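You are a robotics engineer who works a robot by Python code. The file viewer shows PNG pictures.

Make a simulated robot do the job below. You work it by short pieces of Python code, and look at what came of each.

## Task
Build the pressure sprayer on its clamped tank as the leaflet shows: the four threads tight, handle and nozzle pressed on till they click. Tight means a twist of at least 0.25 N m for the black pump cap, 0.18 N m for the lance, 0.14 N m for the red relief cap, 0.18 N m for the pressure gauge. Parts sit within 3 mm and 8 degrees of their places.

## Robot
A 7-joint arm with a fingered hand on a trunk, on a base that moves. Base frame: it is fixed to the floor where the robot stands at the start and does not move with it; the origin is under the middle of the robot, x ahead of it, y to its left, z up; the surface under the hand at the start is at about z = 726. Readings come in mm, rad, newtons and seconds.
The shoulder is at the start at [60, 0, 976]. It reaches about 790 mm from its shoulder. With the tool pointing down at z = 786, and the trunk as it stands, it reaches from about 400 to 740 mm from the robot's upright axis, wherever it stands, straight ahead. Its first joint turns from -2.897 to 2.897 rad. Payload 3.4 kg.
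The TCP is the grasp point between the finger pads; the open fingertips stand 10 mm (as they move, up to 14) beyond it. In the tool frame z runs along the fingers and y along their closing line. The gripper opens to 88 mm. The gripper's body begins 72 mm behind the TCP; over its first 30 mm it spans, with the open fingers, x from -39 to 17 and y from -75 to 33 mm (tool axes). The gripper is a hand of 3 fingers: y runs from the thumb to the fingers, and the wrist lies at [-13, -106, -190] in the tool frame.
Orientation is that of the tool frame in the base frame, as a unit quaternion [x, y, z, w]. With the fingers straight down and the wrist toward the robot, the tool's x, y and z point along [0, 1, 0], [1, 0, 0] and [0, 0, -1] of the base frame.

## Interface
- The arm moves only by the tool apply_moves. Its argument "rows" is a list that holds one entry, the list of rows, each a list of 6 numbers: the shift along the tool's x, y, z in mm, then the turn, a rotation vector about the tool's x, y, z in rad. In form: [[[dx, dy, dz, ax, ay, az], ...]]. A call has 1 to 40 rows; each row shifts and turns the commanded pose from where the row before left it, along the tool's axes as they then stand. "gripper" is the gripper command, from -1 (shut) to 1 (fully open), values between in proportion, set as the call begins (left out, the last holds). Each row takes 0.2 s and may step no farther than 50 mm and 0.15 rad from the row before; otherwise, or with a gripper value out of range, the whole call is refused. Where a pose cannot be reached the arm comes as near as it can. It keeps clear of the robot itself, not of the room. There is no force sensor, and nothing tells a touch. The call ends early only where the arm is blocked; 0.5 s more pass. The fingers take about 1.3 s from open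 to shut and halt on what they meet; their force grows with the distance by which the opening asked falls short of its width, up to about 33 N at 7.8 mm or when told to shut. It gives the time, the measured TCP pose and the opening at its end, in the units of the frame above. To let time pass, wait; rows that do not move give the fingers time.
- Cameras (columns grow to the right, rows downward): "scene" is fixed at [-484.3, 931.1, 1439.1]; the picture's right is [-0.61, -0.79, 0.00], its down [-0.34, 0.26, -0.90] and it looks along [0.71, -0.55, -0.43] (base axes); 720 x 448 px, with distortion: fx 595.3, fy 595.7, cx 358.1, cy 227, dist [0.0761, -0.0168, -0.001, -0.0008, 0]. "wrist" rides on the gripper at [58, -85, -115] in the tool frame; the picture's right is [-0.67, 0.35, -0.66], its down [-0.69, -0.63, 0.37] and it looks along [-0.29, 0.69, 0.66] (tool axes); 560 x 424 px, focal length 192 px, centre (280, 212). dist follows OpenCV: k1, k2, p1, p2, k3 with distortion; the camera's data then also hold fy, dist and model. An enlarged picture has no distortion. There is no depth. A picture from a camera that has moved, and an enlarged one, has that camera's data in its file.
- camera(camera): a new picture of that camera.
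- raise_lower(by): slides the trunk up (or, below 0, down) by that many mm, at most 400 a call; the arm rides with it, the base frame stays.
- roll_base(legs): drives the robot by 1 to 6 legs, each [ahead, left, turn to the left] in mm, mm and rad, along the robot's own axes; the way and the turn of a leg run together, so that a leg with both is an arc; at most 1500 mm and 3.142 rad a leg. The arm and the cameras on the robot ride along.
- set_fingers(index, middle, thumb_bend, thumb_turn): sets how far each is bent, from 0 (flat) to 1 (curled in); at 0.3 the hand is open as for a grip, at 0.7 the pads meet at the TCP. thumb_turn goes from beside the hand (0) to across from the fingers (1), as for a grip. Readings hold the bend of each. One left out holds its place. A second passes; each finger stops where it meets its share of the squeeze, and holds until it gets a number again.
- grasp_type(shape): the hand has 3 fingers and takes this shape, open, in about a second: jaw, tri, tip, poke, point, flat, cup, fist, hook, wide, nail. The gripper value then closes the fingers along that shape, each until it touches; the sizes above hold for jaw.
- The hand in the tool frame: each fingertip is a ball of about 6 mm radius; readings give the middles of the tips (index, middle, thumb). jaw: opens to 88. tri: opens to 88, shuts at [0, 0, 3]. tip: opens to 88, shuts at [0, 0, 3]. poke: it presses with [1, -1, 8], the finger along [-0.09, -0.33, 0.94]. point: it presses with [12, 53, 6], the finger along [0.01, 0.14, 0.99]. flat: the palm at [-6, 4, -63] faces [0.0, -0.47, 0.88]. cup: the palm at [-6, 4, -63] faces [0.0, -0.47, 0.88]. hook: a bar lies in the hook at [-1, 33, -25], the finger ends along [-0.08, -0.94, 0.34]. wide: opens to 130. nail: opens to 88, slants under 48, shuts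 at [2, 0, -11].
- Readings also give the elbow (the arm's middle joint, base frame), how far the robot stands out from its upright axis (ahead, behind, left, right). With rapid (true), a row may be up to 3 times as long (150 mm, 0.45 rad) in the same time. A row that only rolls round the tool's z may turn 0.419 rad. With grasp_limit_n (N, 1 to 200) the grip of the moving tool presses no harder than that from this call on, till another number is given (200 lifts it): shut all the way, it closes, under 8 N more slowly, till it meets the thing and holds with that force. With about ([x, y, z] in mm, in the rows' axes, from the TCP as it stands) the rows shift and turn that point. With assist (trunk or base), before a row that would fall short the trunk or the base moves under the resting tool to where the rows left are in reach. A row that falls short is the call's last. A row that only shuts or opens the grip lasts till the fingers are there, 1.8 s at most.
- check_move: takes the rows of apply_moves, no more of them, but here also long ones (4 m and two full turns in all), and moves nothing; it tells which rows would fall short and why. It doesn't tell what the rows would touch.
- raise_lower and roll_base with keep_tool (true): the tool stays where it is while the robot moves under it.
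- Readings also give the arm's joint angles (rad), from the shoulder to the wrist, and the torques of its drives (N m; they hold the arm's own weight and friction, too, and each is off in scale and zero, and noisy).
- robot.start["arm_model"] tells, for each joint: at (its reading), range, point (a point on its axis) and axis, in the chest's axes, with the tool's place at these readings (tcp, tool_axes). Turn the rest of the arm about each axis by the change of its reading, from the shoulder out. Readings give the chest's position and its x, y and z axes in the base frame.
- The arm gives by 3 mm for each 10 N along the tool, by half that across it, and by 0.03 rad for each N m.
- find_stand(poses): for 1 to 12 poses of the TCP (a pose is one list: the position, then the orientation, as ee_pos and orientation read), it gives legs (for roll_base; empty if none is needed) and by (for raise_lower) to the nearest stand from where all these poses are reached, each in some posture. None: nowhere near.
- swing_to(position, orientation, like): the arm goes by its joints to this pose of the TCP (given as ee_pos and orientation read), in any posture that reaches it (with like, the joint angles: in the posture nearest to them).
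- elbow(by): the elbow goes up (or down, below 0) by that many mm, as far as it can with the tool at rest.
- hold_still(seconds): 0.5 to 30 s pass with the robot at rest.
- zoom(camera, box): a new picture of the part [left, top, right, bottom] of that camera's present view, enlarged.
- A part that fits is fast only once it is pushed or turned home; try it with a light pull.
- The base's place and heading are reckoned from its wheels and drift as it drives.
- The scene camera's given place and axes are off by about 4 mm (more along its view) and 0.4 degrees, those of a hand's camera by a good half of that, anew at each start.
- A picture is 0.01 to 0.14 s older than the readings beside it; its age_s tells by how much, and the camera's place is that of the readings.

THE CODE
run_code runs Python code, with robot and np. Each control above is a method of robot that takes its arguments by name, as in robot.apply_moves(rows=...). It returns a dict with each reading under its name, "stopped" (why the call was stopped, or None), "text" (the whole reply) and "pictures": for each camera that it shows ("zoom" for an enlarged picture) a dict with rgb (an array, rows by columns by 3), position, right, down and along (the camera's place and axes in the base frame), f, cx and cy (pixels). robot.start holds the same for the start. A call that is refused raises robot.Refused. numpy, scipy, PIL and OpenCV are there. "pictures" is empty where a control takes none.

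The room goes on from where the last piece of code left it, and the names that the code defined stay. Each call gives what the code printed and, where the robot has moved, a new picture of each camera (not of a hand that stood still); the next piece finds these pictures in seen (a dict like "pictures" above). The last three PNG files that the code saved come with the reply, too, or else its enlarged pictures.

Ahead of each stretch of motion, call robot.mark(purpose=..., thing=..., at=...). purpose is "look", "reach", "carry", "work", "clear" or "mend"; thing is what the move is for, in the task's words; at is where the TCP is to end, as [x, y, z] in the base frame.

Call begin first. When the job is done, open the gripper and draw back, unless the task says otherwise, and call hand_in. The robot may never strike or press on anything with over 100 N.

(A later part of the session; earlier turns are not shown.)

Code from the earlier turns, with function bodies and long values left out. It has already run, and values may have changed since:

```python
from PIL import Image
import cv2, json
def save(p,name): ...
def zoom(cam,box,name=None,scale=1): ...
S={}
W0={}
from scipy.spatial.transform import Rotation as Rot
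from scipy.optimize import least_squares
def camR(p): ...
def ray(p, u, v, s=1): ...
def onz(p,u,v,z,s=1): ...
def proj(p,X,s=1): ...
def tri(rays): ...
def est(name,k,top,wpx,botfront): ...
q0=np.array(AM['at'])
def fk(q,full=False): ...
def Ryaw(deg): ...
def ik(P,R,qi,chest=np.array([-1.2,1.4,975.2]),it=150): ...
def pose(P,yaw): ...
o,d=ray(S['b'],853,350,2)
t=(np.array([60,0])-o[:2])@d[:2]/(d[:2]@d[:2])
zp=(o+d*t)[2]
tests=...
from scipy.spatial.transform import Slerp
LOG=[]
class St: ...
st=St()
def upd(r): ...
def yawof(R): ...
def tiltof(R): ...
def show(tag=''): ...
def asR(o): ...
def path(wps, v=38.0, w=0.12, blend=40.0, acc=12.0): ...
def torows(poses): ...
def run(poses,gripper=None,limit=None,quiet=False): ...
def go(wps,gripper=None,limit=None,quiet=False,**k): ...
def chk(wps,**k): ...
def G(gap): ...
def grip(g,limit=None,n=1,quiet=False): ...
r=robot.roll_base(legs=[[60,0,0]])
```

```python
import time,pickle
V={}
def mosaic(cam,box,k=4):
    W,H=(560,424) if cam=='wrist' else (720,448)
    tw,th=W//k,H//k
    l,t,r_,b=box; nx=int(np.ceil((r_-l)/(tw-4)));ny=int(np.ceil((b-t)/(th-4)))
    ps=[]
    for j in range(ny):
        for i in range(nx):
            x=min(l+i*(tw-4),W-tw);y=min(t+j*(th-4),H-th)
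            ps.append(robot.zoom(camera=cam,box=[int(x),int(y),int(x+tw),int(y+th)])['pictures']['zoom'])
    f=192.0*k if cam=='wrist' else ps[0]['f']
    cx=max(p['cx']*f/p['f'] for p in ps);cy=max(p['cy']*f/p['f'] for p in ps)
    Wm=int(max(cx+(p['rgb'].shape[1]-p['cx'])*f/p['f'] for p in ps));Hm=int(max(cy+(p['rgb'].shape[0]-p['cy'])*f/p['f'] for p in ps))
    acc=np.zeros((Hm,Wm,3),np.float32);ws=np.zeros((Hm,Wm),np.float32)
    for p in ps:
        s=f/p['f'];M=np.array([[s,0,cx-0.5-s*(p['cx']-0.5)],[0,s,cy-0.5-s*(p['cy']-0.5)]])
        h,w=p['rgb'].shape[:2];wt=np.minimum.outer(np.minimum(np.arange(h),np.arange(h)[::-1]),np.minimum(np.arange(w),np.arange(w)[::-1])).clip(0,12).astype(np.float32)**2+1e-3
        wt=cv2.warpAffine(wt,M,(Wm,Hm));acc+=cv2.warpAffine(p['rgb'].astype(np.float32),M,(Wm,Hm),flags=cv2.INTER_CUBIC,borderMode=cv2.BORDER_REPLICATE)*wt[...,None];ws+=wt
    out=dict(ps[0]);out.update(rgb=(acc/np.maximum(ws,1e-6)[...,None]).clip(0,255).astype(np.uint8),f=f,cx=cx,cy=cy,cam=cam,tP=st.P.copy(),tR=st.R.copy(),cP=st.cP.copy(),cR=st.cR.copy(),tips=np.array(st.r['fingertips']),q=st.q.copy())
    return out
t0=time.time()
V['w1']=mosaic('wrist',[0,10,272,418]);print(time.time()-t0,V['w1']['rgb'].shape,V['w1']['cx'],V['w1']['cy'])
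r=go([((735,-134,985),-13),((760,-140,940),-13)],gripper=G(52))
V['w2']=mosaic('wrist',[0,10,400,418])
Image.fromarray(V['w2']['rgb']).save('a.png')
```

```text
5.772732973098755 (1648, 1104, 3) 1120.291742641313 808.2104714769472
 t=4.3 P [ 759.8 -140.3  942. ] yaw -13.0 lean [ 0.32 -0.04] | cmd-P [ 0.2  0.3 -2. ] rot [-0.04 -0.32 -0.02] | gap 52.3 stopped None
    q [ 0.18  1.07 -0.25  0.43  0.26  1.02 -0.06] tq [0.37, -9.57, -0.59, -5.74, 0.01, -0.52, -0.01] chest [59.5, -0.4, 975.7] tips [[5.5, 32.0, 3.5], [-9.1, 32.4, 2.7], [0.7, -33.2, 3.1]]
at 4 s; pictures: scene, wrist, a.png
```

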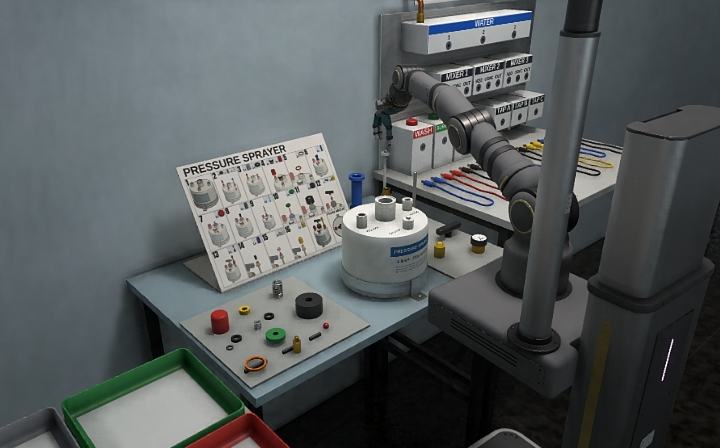

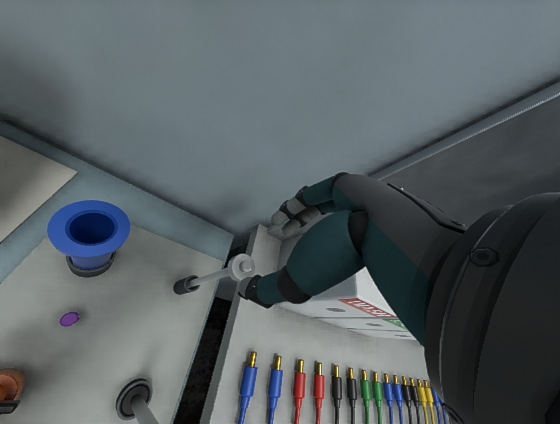

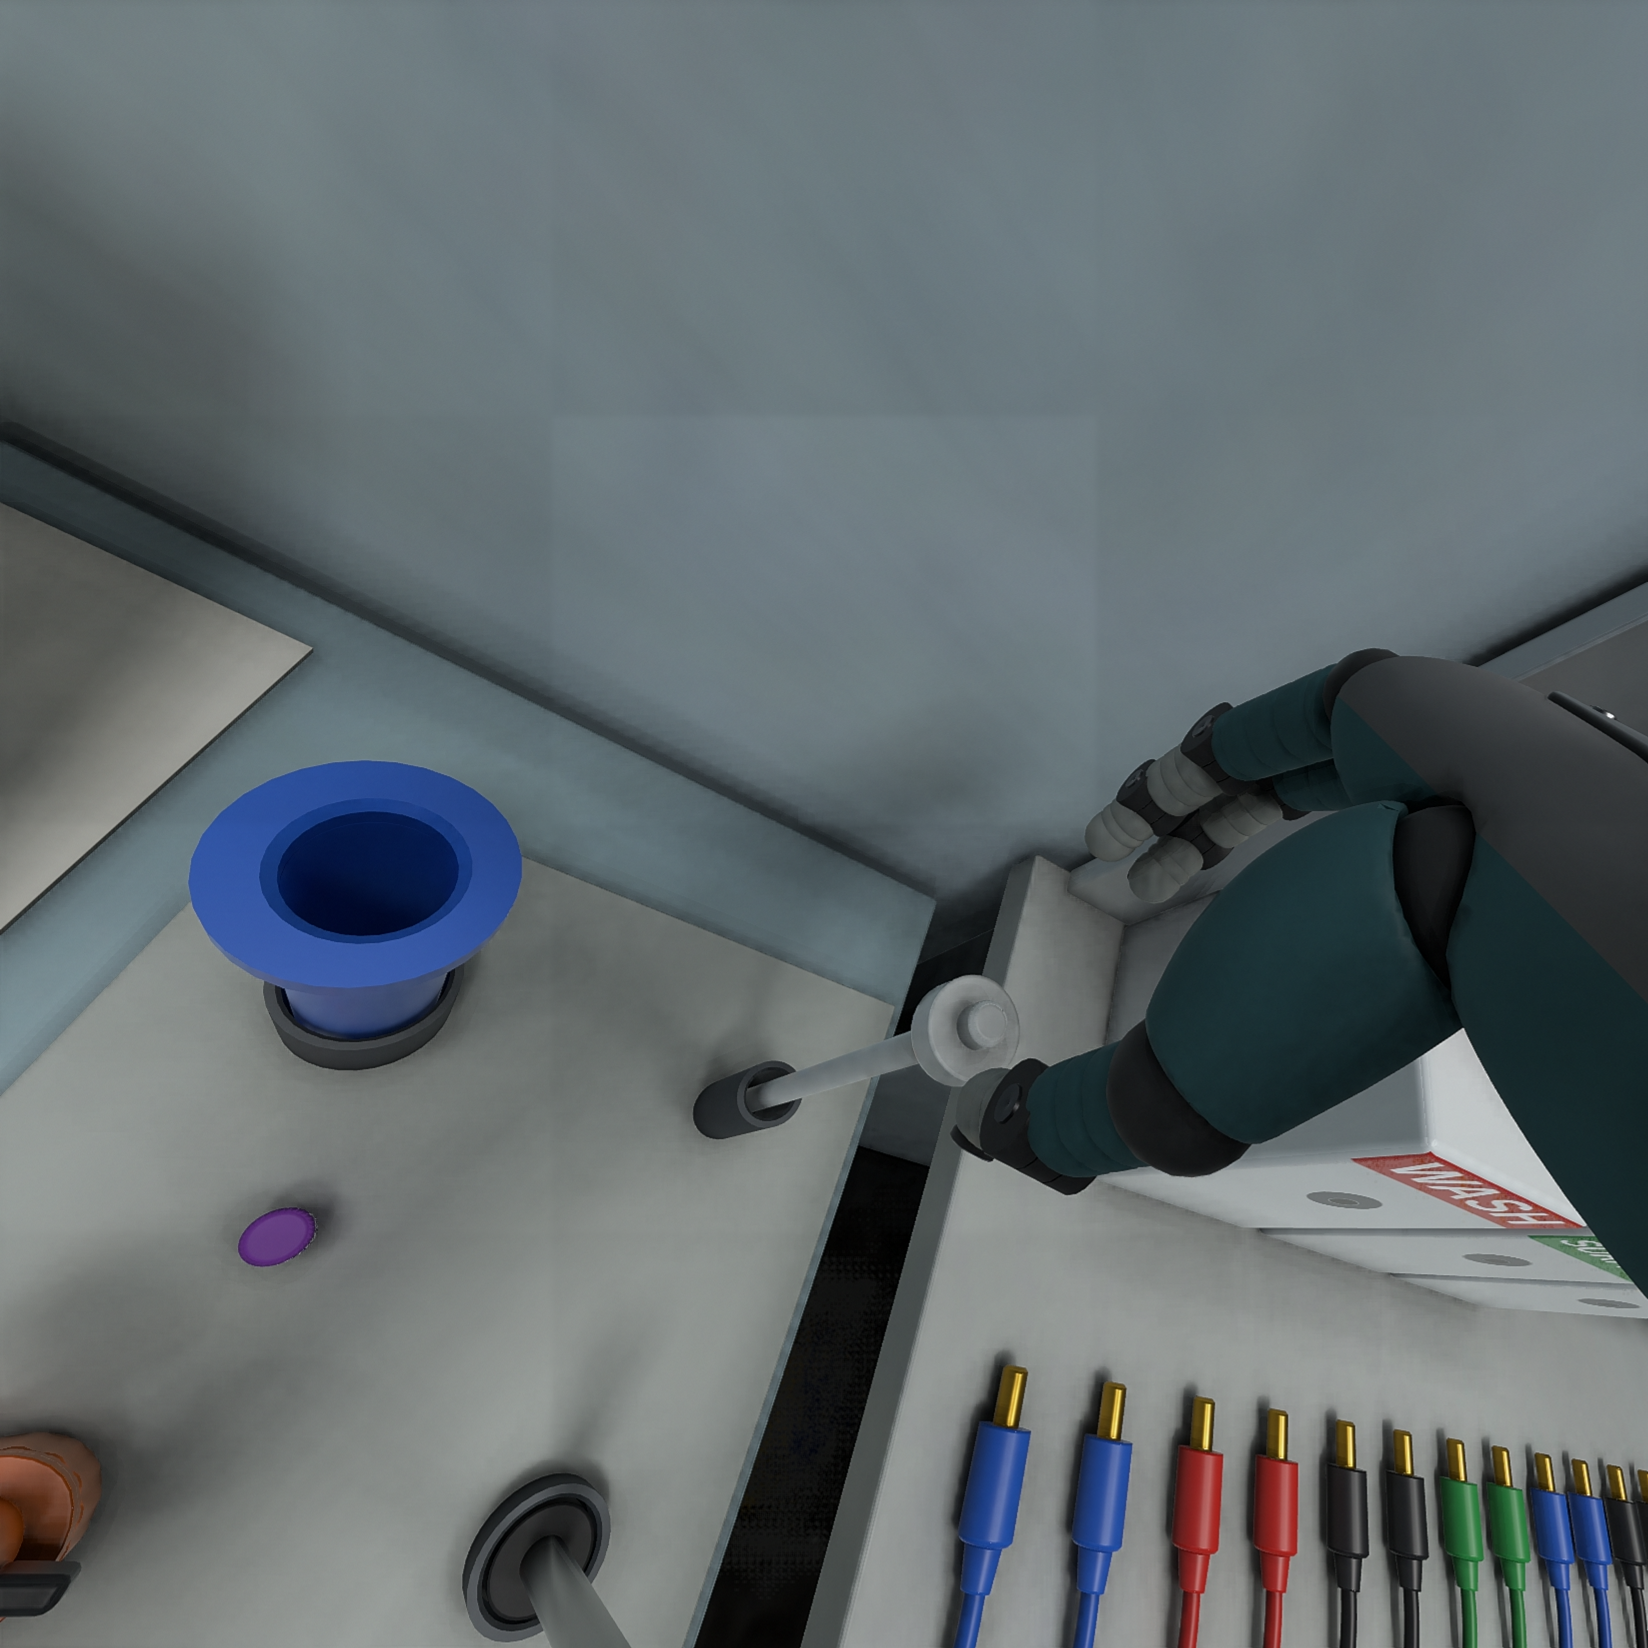

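```python
from scipy.ndimage import map_coordinates
from PIL import ImageDraw
CAL=dict(wrist=np.zeros(6),scene=np.zeros(6))
def cpose(p,cal=None,dv=None):
    cam=p.get('cam') or ('scene' if abs(p['position'][0]+484.3)<1 else 'wrist')
    c=(cal or CAL)[cam];R=camR(p);o=np.array(p['position'],float)
    o2=o+R@c[:3];R2=R@Rot.from_rotvec(c[3:]).as_matrix()
    dv=p.get('dv') if dv is None else dv
    if dv is not None and cam=='wrist':
        Q=Rot.from_rotvec(dv[3:]).as_matrix();T=p['tP'];o2=T+Q@(o2-T)+dv[:3];R2=Q@R2
    return o2,R2
def ray(p,u,v,s=1):
    o,R=cpose(p);d=R@np.array([((u+.5)/s-p['cx'])/p['f'],((v+.5)/s-p['cy'])/p['f'],1.0]);return o,d/np.linalg.norm(d)
def proj(p,X,s=1,oR=None):
    o,R=oR or cpose(p);c=(np.asarray(X,float)-o)@R
    return np.stack([p['f']*c[...,0]/c[...,2]+p['cx'],p['f']*c[...,1]/c[...,2]+p['cy']],-1)*s-.5
def gimg(p,sig=0.8):
    k='g%.1f'%sig
    if k not in p: p[k]=cv2.GaussianBlur(np.sqrt(p['rgb'].astype(np.float32)+4)*16,(0,0),sig)
    return p[k]
def edgeprof(p,uv,n,rng,sig=0.8,step=0.5):
    t=np.arange(-rng-1,rng+1.01,step);pts=uv[:,None,:]+t[None,:,None]*n[:,None,:];g=gimg(p,sig)
    I=np.stack([map_coordinates(g[...,c],[pts[...,1],pts[...,0]],order=1,mode='nearest') for c in range(3)],-1)
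    k=int(1/step);D=np.linalg.norm(I[:,2*k:]-I[:,:-2*k],axis=-1)/np.sqrt(3)/2
    return t[k:-k],D
def circ(C,r,a,Rm=np.eye(3)): return np.asarray(C)+(np.stack([r*np.cos(a),r*np.sin(a),0*a],-1))@Rm.T
def fitcirc(p,C,r,arc=None,search=6.,freer=True,N=72,rng=3):
    # horizontal circle at height C[2]; arc=(from,to) deg, counted from the side facing the camera, anticlockwise from above
    C=np.array(C,float);oR=cpose(p);a0=np.arctan2(*(oR[0]-C)[1::-1])
    arcs=[(-180,175)] if arc is None else ([arc] if np.isscalar(arc[0]) else arc)
    a=a0+np.radians(np.concatenate([np.linspace(x,y,max(4,int(N*(y-x)/360))) for x,y in arcs]))
    def geo(x):
        c=[x[0],x[1],C[2]];uv=proj(p,circ(c,x[2],a),oR=oR);t=proj(p,circ(c,x[2],a+1e-3),oR=oR)-uv;t/=np.linalg.norm(t,axis=1)[:,None]
        return uv,np.stack([t[:,1],-t[:,0]],-1)
    x=np.array([C[0],C[1],r])
    if search>0:
        g=gimg(p,1.5);gx=cv2.Sobel(g,-1,1,0)/8;gy=cv2.Sobel(g,-1,0,1)/8;best=(-1,)
        ppm=p['f']/np.linalg.norm(C-oR[0]);sp=int(search*ppm);dd=np.stack(np.meshgrid(np.arange(-sp,sp+1),np.arange(-sp,sp+1)),-1).reshape(-1,2)
        for rr in (r*np.array([.94,.97,1,1.03,1.06]) if freer else [r]):
            uv,n=geo([x[0],x[1],rr]);q=np.rint(uv[None]+dd[:,None]).astype(int);X=q[...,0].clip(0,g.shape[1]-1);Y=q[...,1].clip(0,g.shape[0]-1)
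            sc=np.sqrt(np.minimum(np.linalg.norm(gx[Y,X]*n[None,:,0,None]+gy[Y,X]*n[None,:,1,None],axis=-1),12)).mean(1);i=sc.argmax()
            if sc[i]>best[0]: best=(sc[i],rr,dd[i])
        c=onz(p,*(proj(p,C,oR=oR)+best[2]),C[2]);x=np.array([c[0],c[1],best[1]])
    for it,rg in enumerate((rng,rng,2,1.5)):
        uv,n=geo(x);t,D=edgeprof(p,uv,n,rg,step=0.25);i=D.argmax(1);ok=(i>0)&(i<len(t)-1)&(D.max(1)>0.8);E=uv+t[i][:,None]*n
        f=lambda y:(((geo(np.r_[y[:2],y[2] if freer else r])[0]-E)*n).sum(1))[ok]
        s=least_squares(f,x,loss='cauchy',f_scale=0.5);x=s.x
    res=f(x);c=np.array([x[0],x[1],C[2]])
    return dict(C=c,r=x[2],uv=proj(p,c,oR=oR),ar=x[2]/np.linalg.norm(c-oR[0]),inl=float((abs(res)<0.7).sum()/len(a)),pts=geo(x)[0],p=p)
def crop(p,ctr,half,pts=(),size=360,label=''):
    x0,y0=int(ctr[0]-half),int(ctr[1]-half);h=int(2*half);s=size/h
    im=Image.fromarray(p['rgb']).crop((x0,y0,x0+h,y0+h)).resize((size,size),Image.BICUBIC);d=ImageDraw.Draw(im)
    for k,P in enumerate(pts):
        col=[(255,0,255),(0,255,0),(0,255,255),(255,255,0)][k%4]
        for u,v in np.reshape(P,(-1,2)):
            a,b=(u+.5-x0)*s-.5,(v+.5-y0)*s-.5;d.rectangle([a-.5,b-.5,a+.5,b+.5],fill=col)
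    d.text((3,3),label,fill=(255,255,0));return im
def sheet(ims,name,cols=4):
    w,h=ims[0].size;rows=(len(ims)+cols-1)//cols;o=Image.new('RGB',(w*min(cols,len(ims)),h*rows))
    for i,m in enumerate(ims): o.paste(m,(i%cols*w,i//cols*h))
    o.save(name)
def fview(F,label='',size=300): return crop(F['p'],F['uv'],max(25,np.abs(F['pts']-F['uv']).max()*1.5),[F['pts'],F['uv']],size,label+' r%.2f in%.2f'%(F['r'],F['inl']))
V['s2']=mosaic('scene',[335,95,500,290],6);print(V['s2']['rgb'].shape,V['s2']['f'])
V['sL']=mosaic('scene',[170,265,385,400],6)
Image.fromarray(V['s2']['rgb']).save('a.png');Image.fromarray(V['w1']['rgb']).save('b.png');Image.fromarray(V['sL']['rgb']).save('c.png')
```

```text
(1288, 1408, 3) 3579.2
at 4 s; pictures: a.png, b.png, c.png
```

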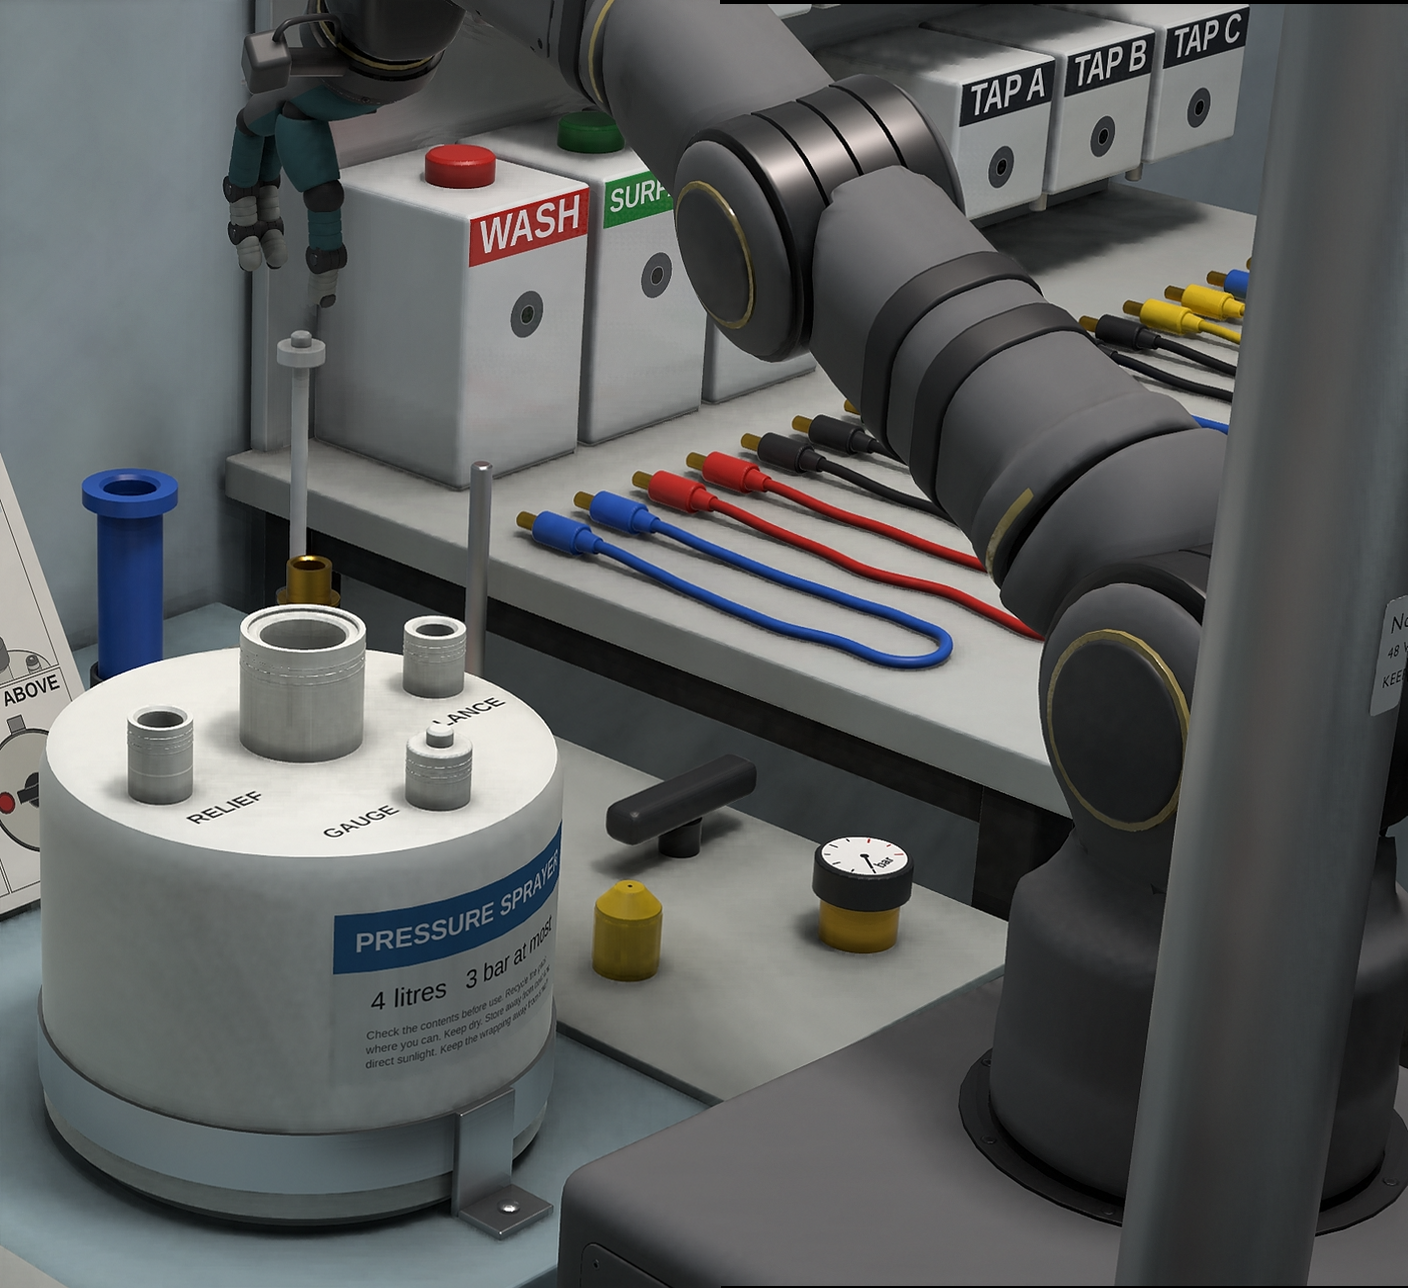

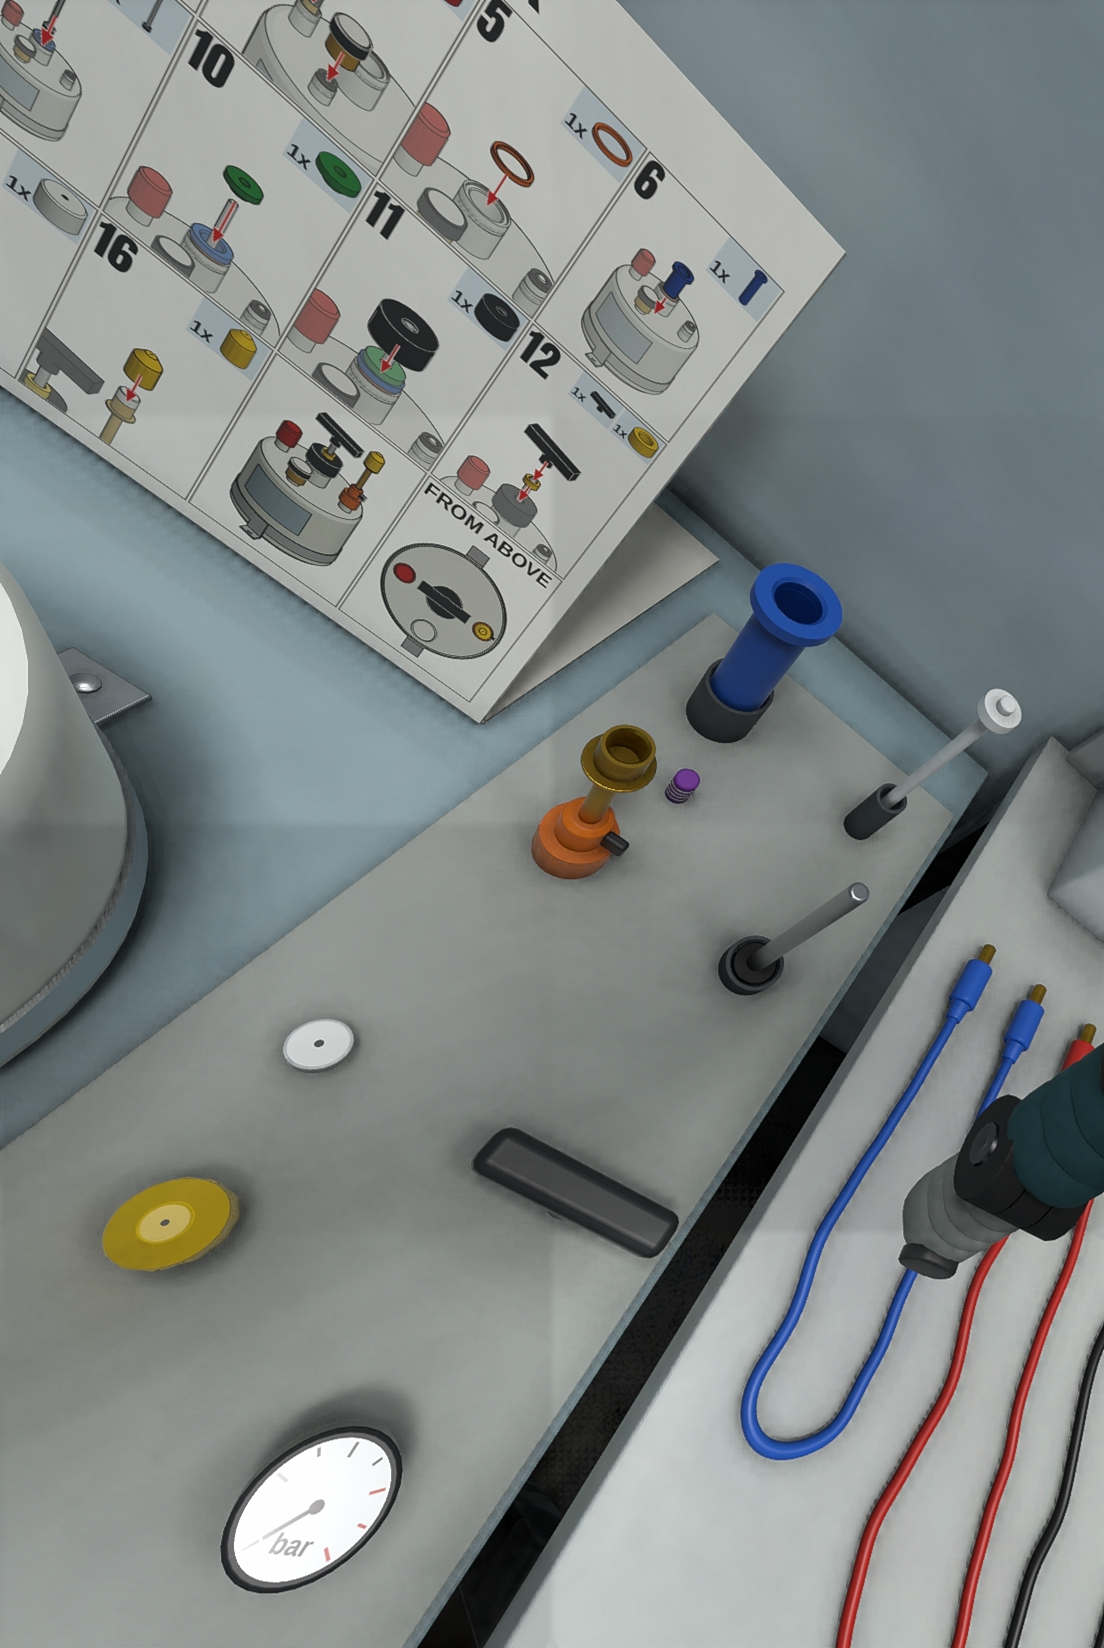

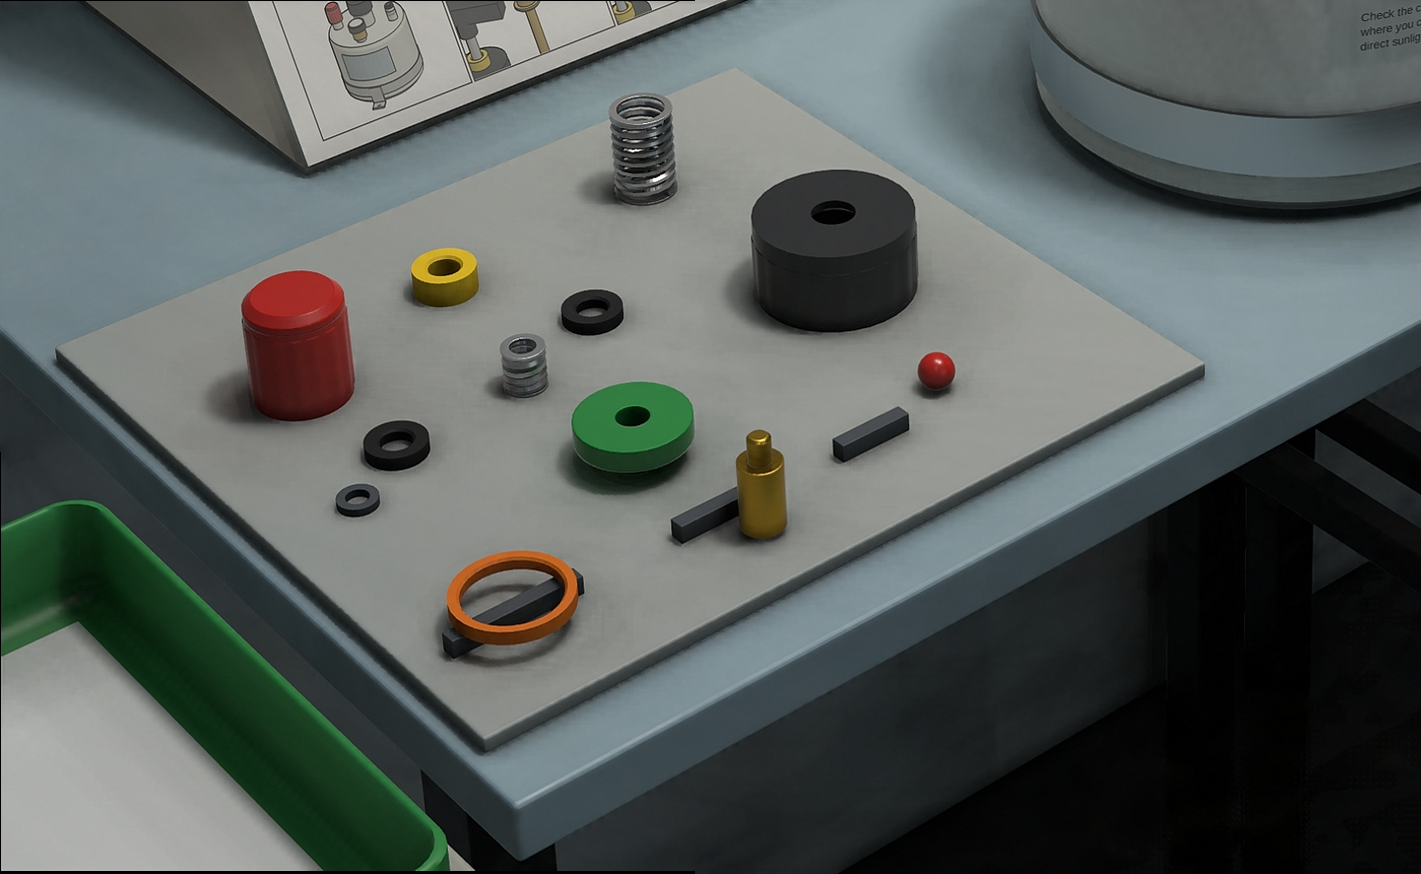

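```python
OBS=[]  # (view,name,uv,sigma_px)
def addobs(v,d,sig=1.0):
    global OBS
    OBS=[o for o in OBS if not(o[0]==v and o[1] in d)]
    for n,uv in d.items(): OBS.append((v,n,np.array(uv,float),sig))
for k,p in W0.items(): p.update(cam='wrist',tP=np.array(robot.start['ee_pos']),pre=True)
V['w0a']=W0['a'];V['w0b']=W0['b']
GROUP={'w0a':'w0','w0b':'w0'}
h=lambda d:{k:((np.array(v)+.5)/2-.5) for k,v in d.items()}
addobs('w0a',h(dict(blue=(604,141),dip=(953,313),rod=(722,606),lance=(355,357),purple=(408,446),matRbl=(437,177),matRbr=(838,532),tabbr=(892,464),leafb=(442,88),leafbr=(74,343),ntab=(1006,396))),0.8)
addobs('w0b',h(dict(white=(436.5,112.5),nozzle=(276,315),gauge=(474,684))),0.6)
addobs('w1',dict(blue=(797,602),dip=(1007,705),rod=(859,891),lance=(628,746),purple=(686,779),white=(319,1043.5),nozzle=(165,1222.5),gauge=(317,1506.5),matRbl=(714,613),matRbr=(953,815),tabbr=(988,773),leafb=(719,560),leafbr=(479,722),ntab=(1053,738)))
addobs('w2',dict(blue=(366,868),dip=(988,1024),purple=(275,1237),matRbr=(894,1007),tabbr=(935,900),leafb=(313,649),ntab=(1036,855)),1.2)
addobs('s2',dict(blue=(130,486),dip=(302,335),rod=(482,465),lance=(309,563),nozzle=(629,886),gauge=(865,856),ntab=(228,458)),0.8)
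TIPOBS=[('s2',0,(250,258),2.),('s2',1,(274,256),2.),('s2',2,(320,293),2.)]
PTS={};SAMEZ=[['matRbl','matRbr','matRfr','matLbl','matLbr','matLfl','matLfr']]
def ba(verbose=True,useviews=None):
    obs=[o for o in OBS if useviews is None or o[0] in useviews]
    names=sorted({o[1] for o in obs if sum(1 for x in obs if x[1]==o[1])>=2});obs=[o for o in obs if o[1] in names]
    grp=lambda v:GROUP.get(v,v)
    vs=sorted({grp(o[0]) for o in obs if V[o[0]]['cam']=='wrist'}|{grp(o[0]) for o in TIPOBS})
    X0=[PTS[n] if n in PTS else tri([ray(V[o[0]],*o[2]) for o in obs if o[1]==n])[0] for n in names]
    x0=np.r_[CAL['wrist'],CAL['scene'],np.zeros(6*len(vs)),np.ravel(X0)]
    sc=np.r_[[2]*3,[.004]*3,[4,4,6],[.007]*3,np.concatenate([[1.5,1.5,.6,.0015,.0015,.004] if v=='w0' else [.5,.5,.5,.0015,.0015,.0015] for v in vs])]
    def unpack(x): return dict(wrist=x[:6],scene=x[6:12]),{v:x[12+6*i:18+6*i] for i,v in enumerate(vs)},dict(zip(names,x[12+6*len(vs):].reshape(-1,3)))
    def f(x):
        cal,dv,X=unpack(x);oR={v:cpose(V[v],cal,dv.get(grp(v),np.zeros(6))) for v in {o[0] for o in obs}|{o[0] for o in TIPOBS}}
        r=[(proj(V[v],X[n],oR=oR[v])-uv)/s for v,n,uv,s in obs]
        for v,i,uv,s in TIPOBS:
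            p=V[v];T=p['tP']+p['tR']@p['tips'][i]+dv[grp(v)][:3];r.append((proj(p,T,oR=oR[v])-uv)/s)
        for g in SAMEZ:
            z=np.array([X[n][2] for n in g if n in X])
            if len(z)>1: r.append((z-z.mean())/0.1)
        return np.r_[np.concatenate(r),x[:len(sc)]/sc]
    s=least_squares(f,x0,loss='soft_l1',f_scale=2.,x_scale=np.r_[sc,np.ones(len(x0)-len(sc))]);cal,dv,X=unpack(s.x)
    CAL.update(cal);PTS.update(X)
    for v in V:
        if grp(v) in dv: V[v]['dv']=dv[grp(v)]
    sd=np.sqrt(np.diag(np.linalg.inv(s.jac.T@s.jac)))
    if verbose:
        for c,k in (('wrist',0),('scene',6)): print(c,cal[c][:3],np.degrees(cal[c][3:]),'sd',sd[k:k+3],np.degrees(sd[k+3:k+6]))
        for v in vs: print('  view',v,dv[v][:3],np.degrees(dv[v][3:]))
        for i,n in enumerate(names): print('  ',n,X[n],'sd',sd[len(sc)+3*i:len(sc)+3*i+3],' res',' '.join('%s:%.1f'%(o[0],np.linalg.norm(s.fun[2*j:2*j+2])*o[3]) for j,o in enumerate(obs) if o[1]==n))
        print('tips res',s.fun[2*len(obs):2*len(obs)+2*len(TIPOBS)])
ba()
p=V['w2'];tp=proj(p,p['tP']+p['tips']@p['tR'].T)
p2=V['s2'];tp2=proj(p2,p2['tP']+p2['tips']@p2['tR'].T)
sheet([crop(p,(1060,980),220,[tp],600),crop(p2,(290,290),110,[tp2],600)],'a.png')
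```

```text
wrist [ 1.84 -0.08  1.18] [ 0.04 -0.04  0.03] sd [1.25 1.   1.8 ] [0.13 0.14 0.18]
scene [ 3.49 -0.73 -6.45] [0.17 0.19 0.08] sd [3.69 3.56 5.13] [0.12 0.13 0.21]
  view s2 [ 0.06  0.1  -0.05] [ 0.  0. -0.]
  view w0 [ 0.42 -0.42 -0.15] [ 0.01  0.01 -0.01]
  view w1 [ 0.05  0.44 -0.01] [0.02 0.02 0.03]
  view w2 [-0.1  -0.48  0.14] [-0.02 -0.02 -0.02]
   blue [743.12 -30.65 861.83] sd [1.61 1.43 1.09]  res w0a:0.5 w1:0.6 w2:0.9 s2:0.3
   dip [ 750.35 -141.15  911.  ] sd [1.6  1.45 1.03]  res w0a:0.3 w1:0.6 w2:0.6 s2:0.8
   gauge [ 394.46 -155.75  767.53] sd [1.65 1.78 1.71]  res w0b:0.2 w1:0.3 s2:0.2
   lance [624.54 -38.7  858.5 ] sd [1.63 1.45 1.13]  res w0a:0.6 w1:0.3 s2:0.2
   leafb [836.51  48.48 727.19] sd [2.18 1.86 2.35]  res w0a:0.4 w1:0.4 w2:0.6
   leafbr [646.15  37.09 730.07] sd [3.33 2.49 6.19]  res w0a:0.5 w1:0.6
   matRbl [799.23  21.2  729.2 ] sd [2.31 1.88 2.11]  res w0a:0.2 w1:0.3
   matRbr [ 812.04 -188.07  729.2 ] sd [1.94 1.77 2.11]  res w0a:0.4 w1:0.6 w2:0.1
   nozzle [436.46 -56.9  767.28] sd [1.68 1.71 1.52]  res w0b:0.1 w1:0.4 s2:0.5
   ntab [ 872.6  -196.66  801.56] sd [2.07 1.77 1.4 ]  res w0a:0.4 w1:1.9 w2:2.2 s2:0.4
   purple [684.43 -51.12 751.99] sd [1.64 1.61 1.46]  res w0a:0.0 w1:0.6 w2:0.4
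   rod [ 631.49 -148.46  877.79] sd [1.63 1.47 1.15]  res w0a:0.2 w1:0.6 s2:0.3
   tabbr [ 871.99 -189.83  722.8 ] sd [2.41 1.85 2.6 ]  res w0a:0.3 w1:0.4 w2:0.6
   white [499.67 -39.15 741.84] sd [1.79 1.79 3.87]  res w0b:0.1 w1:0.2
tips res [-0.58  0.66  0.72 -1.12  0.32  0.15]
at 4 s; pictures: a.png
```

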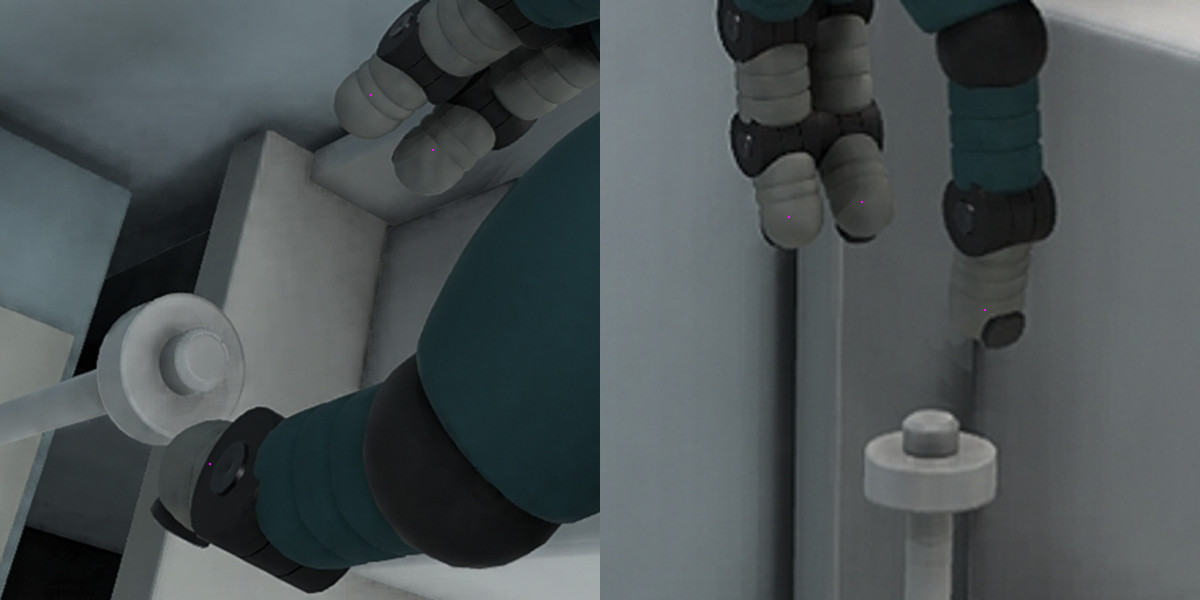

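```python
TIPOBS+=[('w2',0,(1106.5,838),4.),('w2',1,(1152,878),4.),('w2',2,(990,1102),6.)]
ba(False);print(CAL,PTS['dip'])
GC=np.array([-2,0.5,3.])   # where a round part's middle sits in the tool frame
def tcp_for(C,yaw,gc=GC): return np.asarray(C,float)-asR(yaw)@gc
def sz(P,half=50,name=None,scale=2):
    # scene zoom about a point (half: mm), 6x at most useful
    p0=robot.start['pictures']['scene'];o,R=cpose(dict(p0,cam='scene'));c=(np.asarray(P,float)-o)@R
    uv=cv2.projectPoints(c[None],np.zeros(3),np.zeros(3),np.array([[595.3,0,358.1],[0,595.7,227],[0,0,1]]),p0['dist'])[0].ravel()
    hh=max(20,half*595/c[2]);hw=hh*720/448
    p=zoom('scene',[round(uv[0]-hw),round(uv[1]-hh),round(uv[0]+hw),round(uv[1]+hh)],name,scale);return tag(p,'scene')
def tag(p,cam):
    p.update(cam=cam,tP=st.P.copy(),tR=st.R.copy(),cP=st.cP.copy(),cR=st.cR.copy(),tips=np.array(st.r['fingertips']),q=st.q.copy());return p
def wz(box=(205,200,325,291),name=None,scale=2): return tag(zoom('wrist',box,name,scale),'wrist')
C=PTS['dip']-[0,0,9.5]
T=tcp_for(C,-13)+[0,0,-1.5];print(T)
robot.mark(purpose='reach',thing='dip tube',at=T.tolist())
go([(T+[0,0,18],-13),(T,-13)],gripper=G(40),v=20)
V['w3']=mosaic('wrist',[0,110,400,418]);V['s3']=sz(C,60,'a.png');p=wz(name='b.png')
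```

```text
{'wrist': array([ 2.95, -0.96,  1.54, -0.  , -0.  , -0.  ]), 'scene': array([ 3.32, -1.21, -6.68,  0.  ,  0.  ,  0.  ])} [ 751.55 -141.91  911.27]
[ 751.51 -139.85  903.27]
 t=5.6 P [ 751.  -140.3  903.6] yaw -13.0 lean [ 0.32 -0.04] | cmd-P [ 0.51  0.45 -0.33] rot [-0.04 -0.32 -0.02] | gap 39.1 stopped None
    q [ 0.14  0.95 -0.24  0.76  0.26  0.81 -0.11] tq [0.1, -9.37, -0.78, -5.53, 0.02, -0.75, 0.03] chest [59.4, -0.3, 975.7] tips [[4.4, 26.3, 2.3], [-9.6, 26.0, 3.0], [0.4, -27.3, 1.6]]
at 6 s; pictures: scene, wrist, a.png, b.png
```

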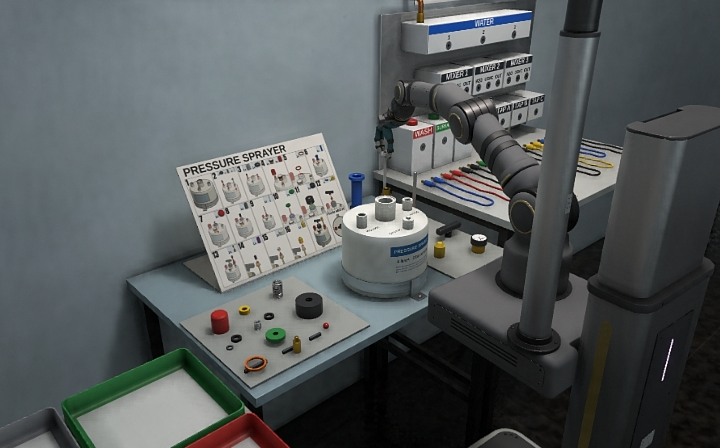

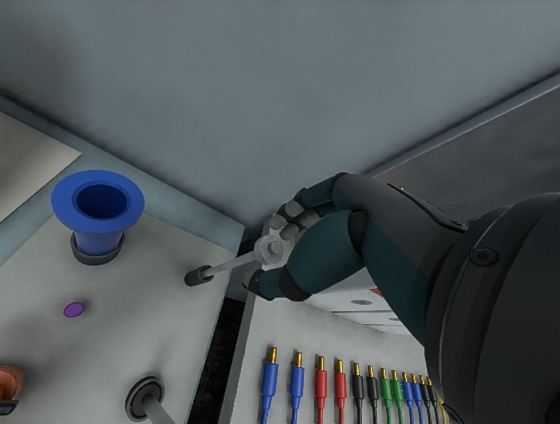

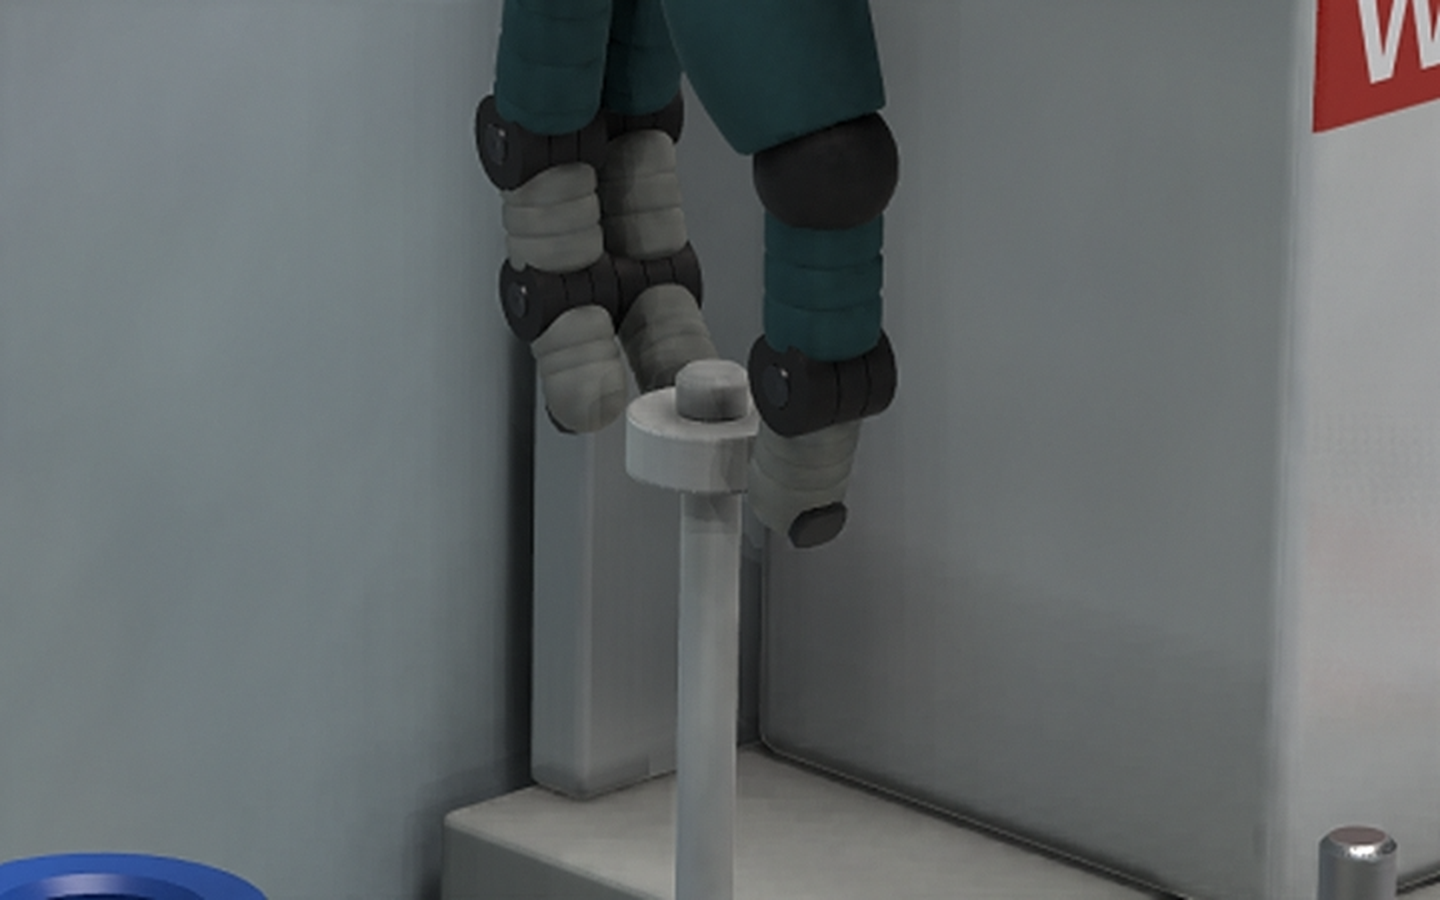

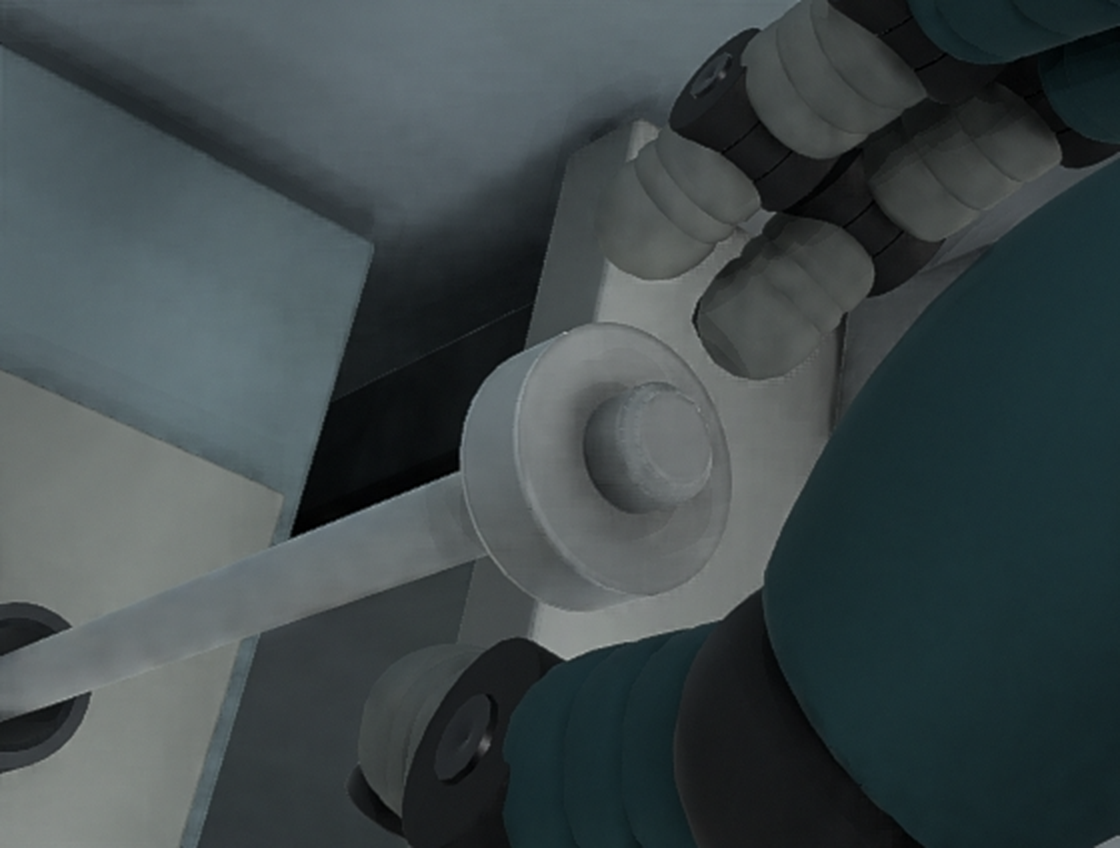

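```python
Fh=fitcirc(p,C+[0,0,3.5],11.5);print(Fh['C'],Fh['r'],Fh['inl'])
print('holder top', onz(p,20,685,765,2),onz(p,20,685,775,2))
grip(-1,limit=12)
pw=wz(name='a.png');ps=sz(C,60,'b.png')
P=st.cP
chk([(P+[0,0,50],-13,15),((715,-118,1010),-10),((630,-85,1085),5),((460,45,1105),52)])
```

```text
[ 752.53 -142.38  905.27] 11.758303841326205 0.7605633802816901
holder top [ 755.38 -146.52  765.  ] [ 752.59 -143.37  775.  ]
 t=7.2 P [ 750.9 -140.4  903.5] yaw -13.0 lean [ 0.32 -0.04] | cmd-P [ 0.61  0.55 -0.23] rot [-0.04 -0.32 -0.02] | gap 17.3 stopped None
    q [ 0.14  0.95 -0.24  0.76  0.26  0.81 -0.11] tq [-0.03, -9.23, -0.76, -5.52, 0.05, -0.62, 0.0] chest [59.5, -0.3, 975.7] tips [[5.2, 12.0, 2.3], [-10.7, 12.9, 3.0], [0.5, -15.9, 2.0]]
18 every row is in reach
fingertips at the last pose, as now bent (base frame): [[464.0, 57.0, 1103.0], [476.0, 49.0, 1103.0], [451.0, 32.0, 1104.0]]
at 7 s; pictures: scene, wrist, a.png, b.png
```

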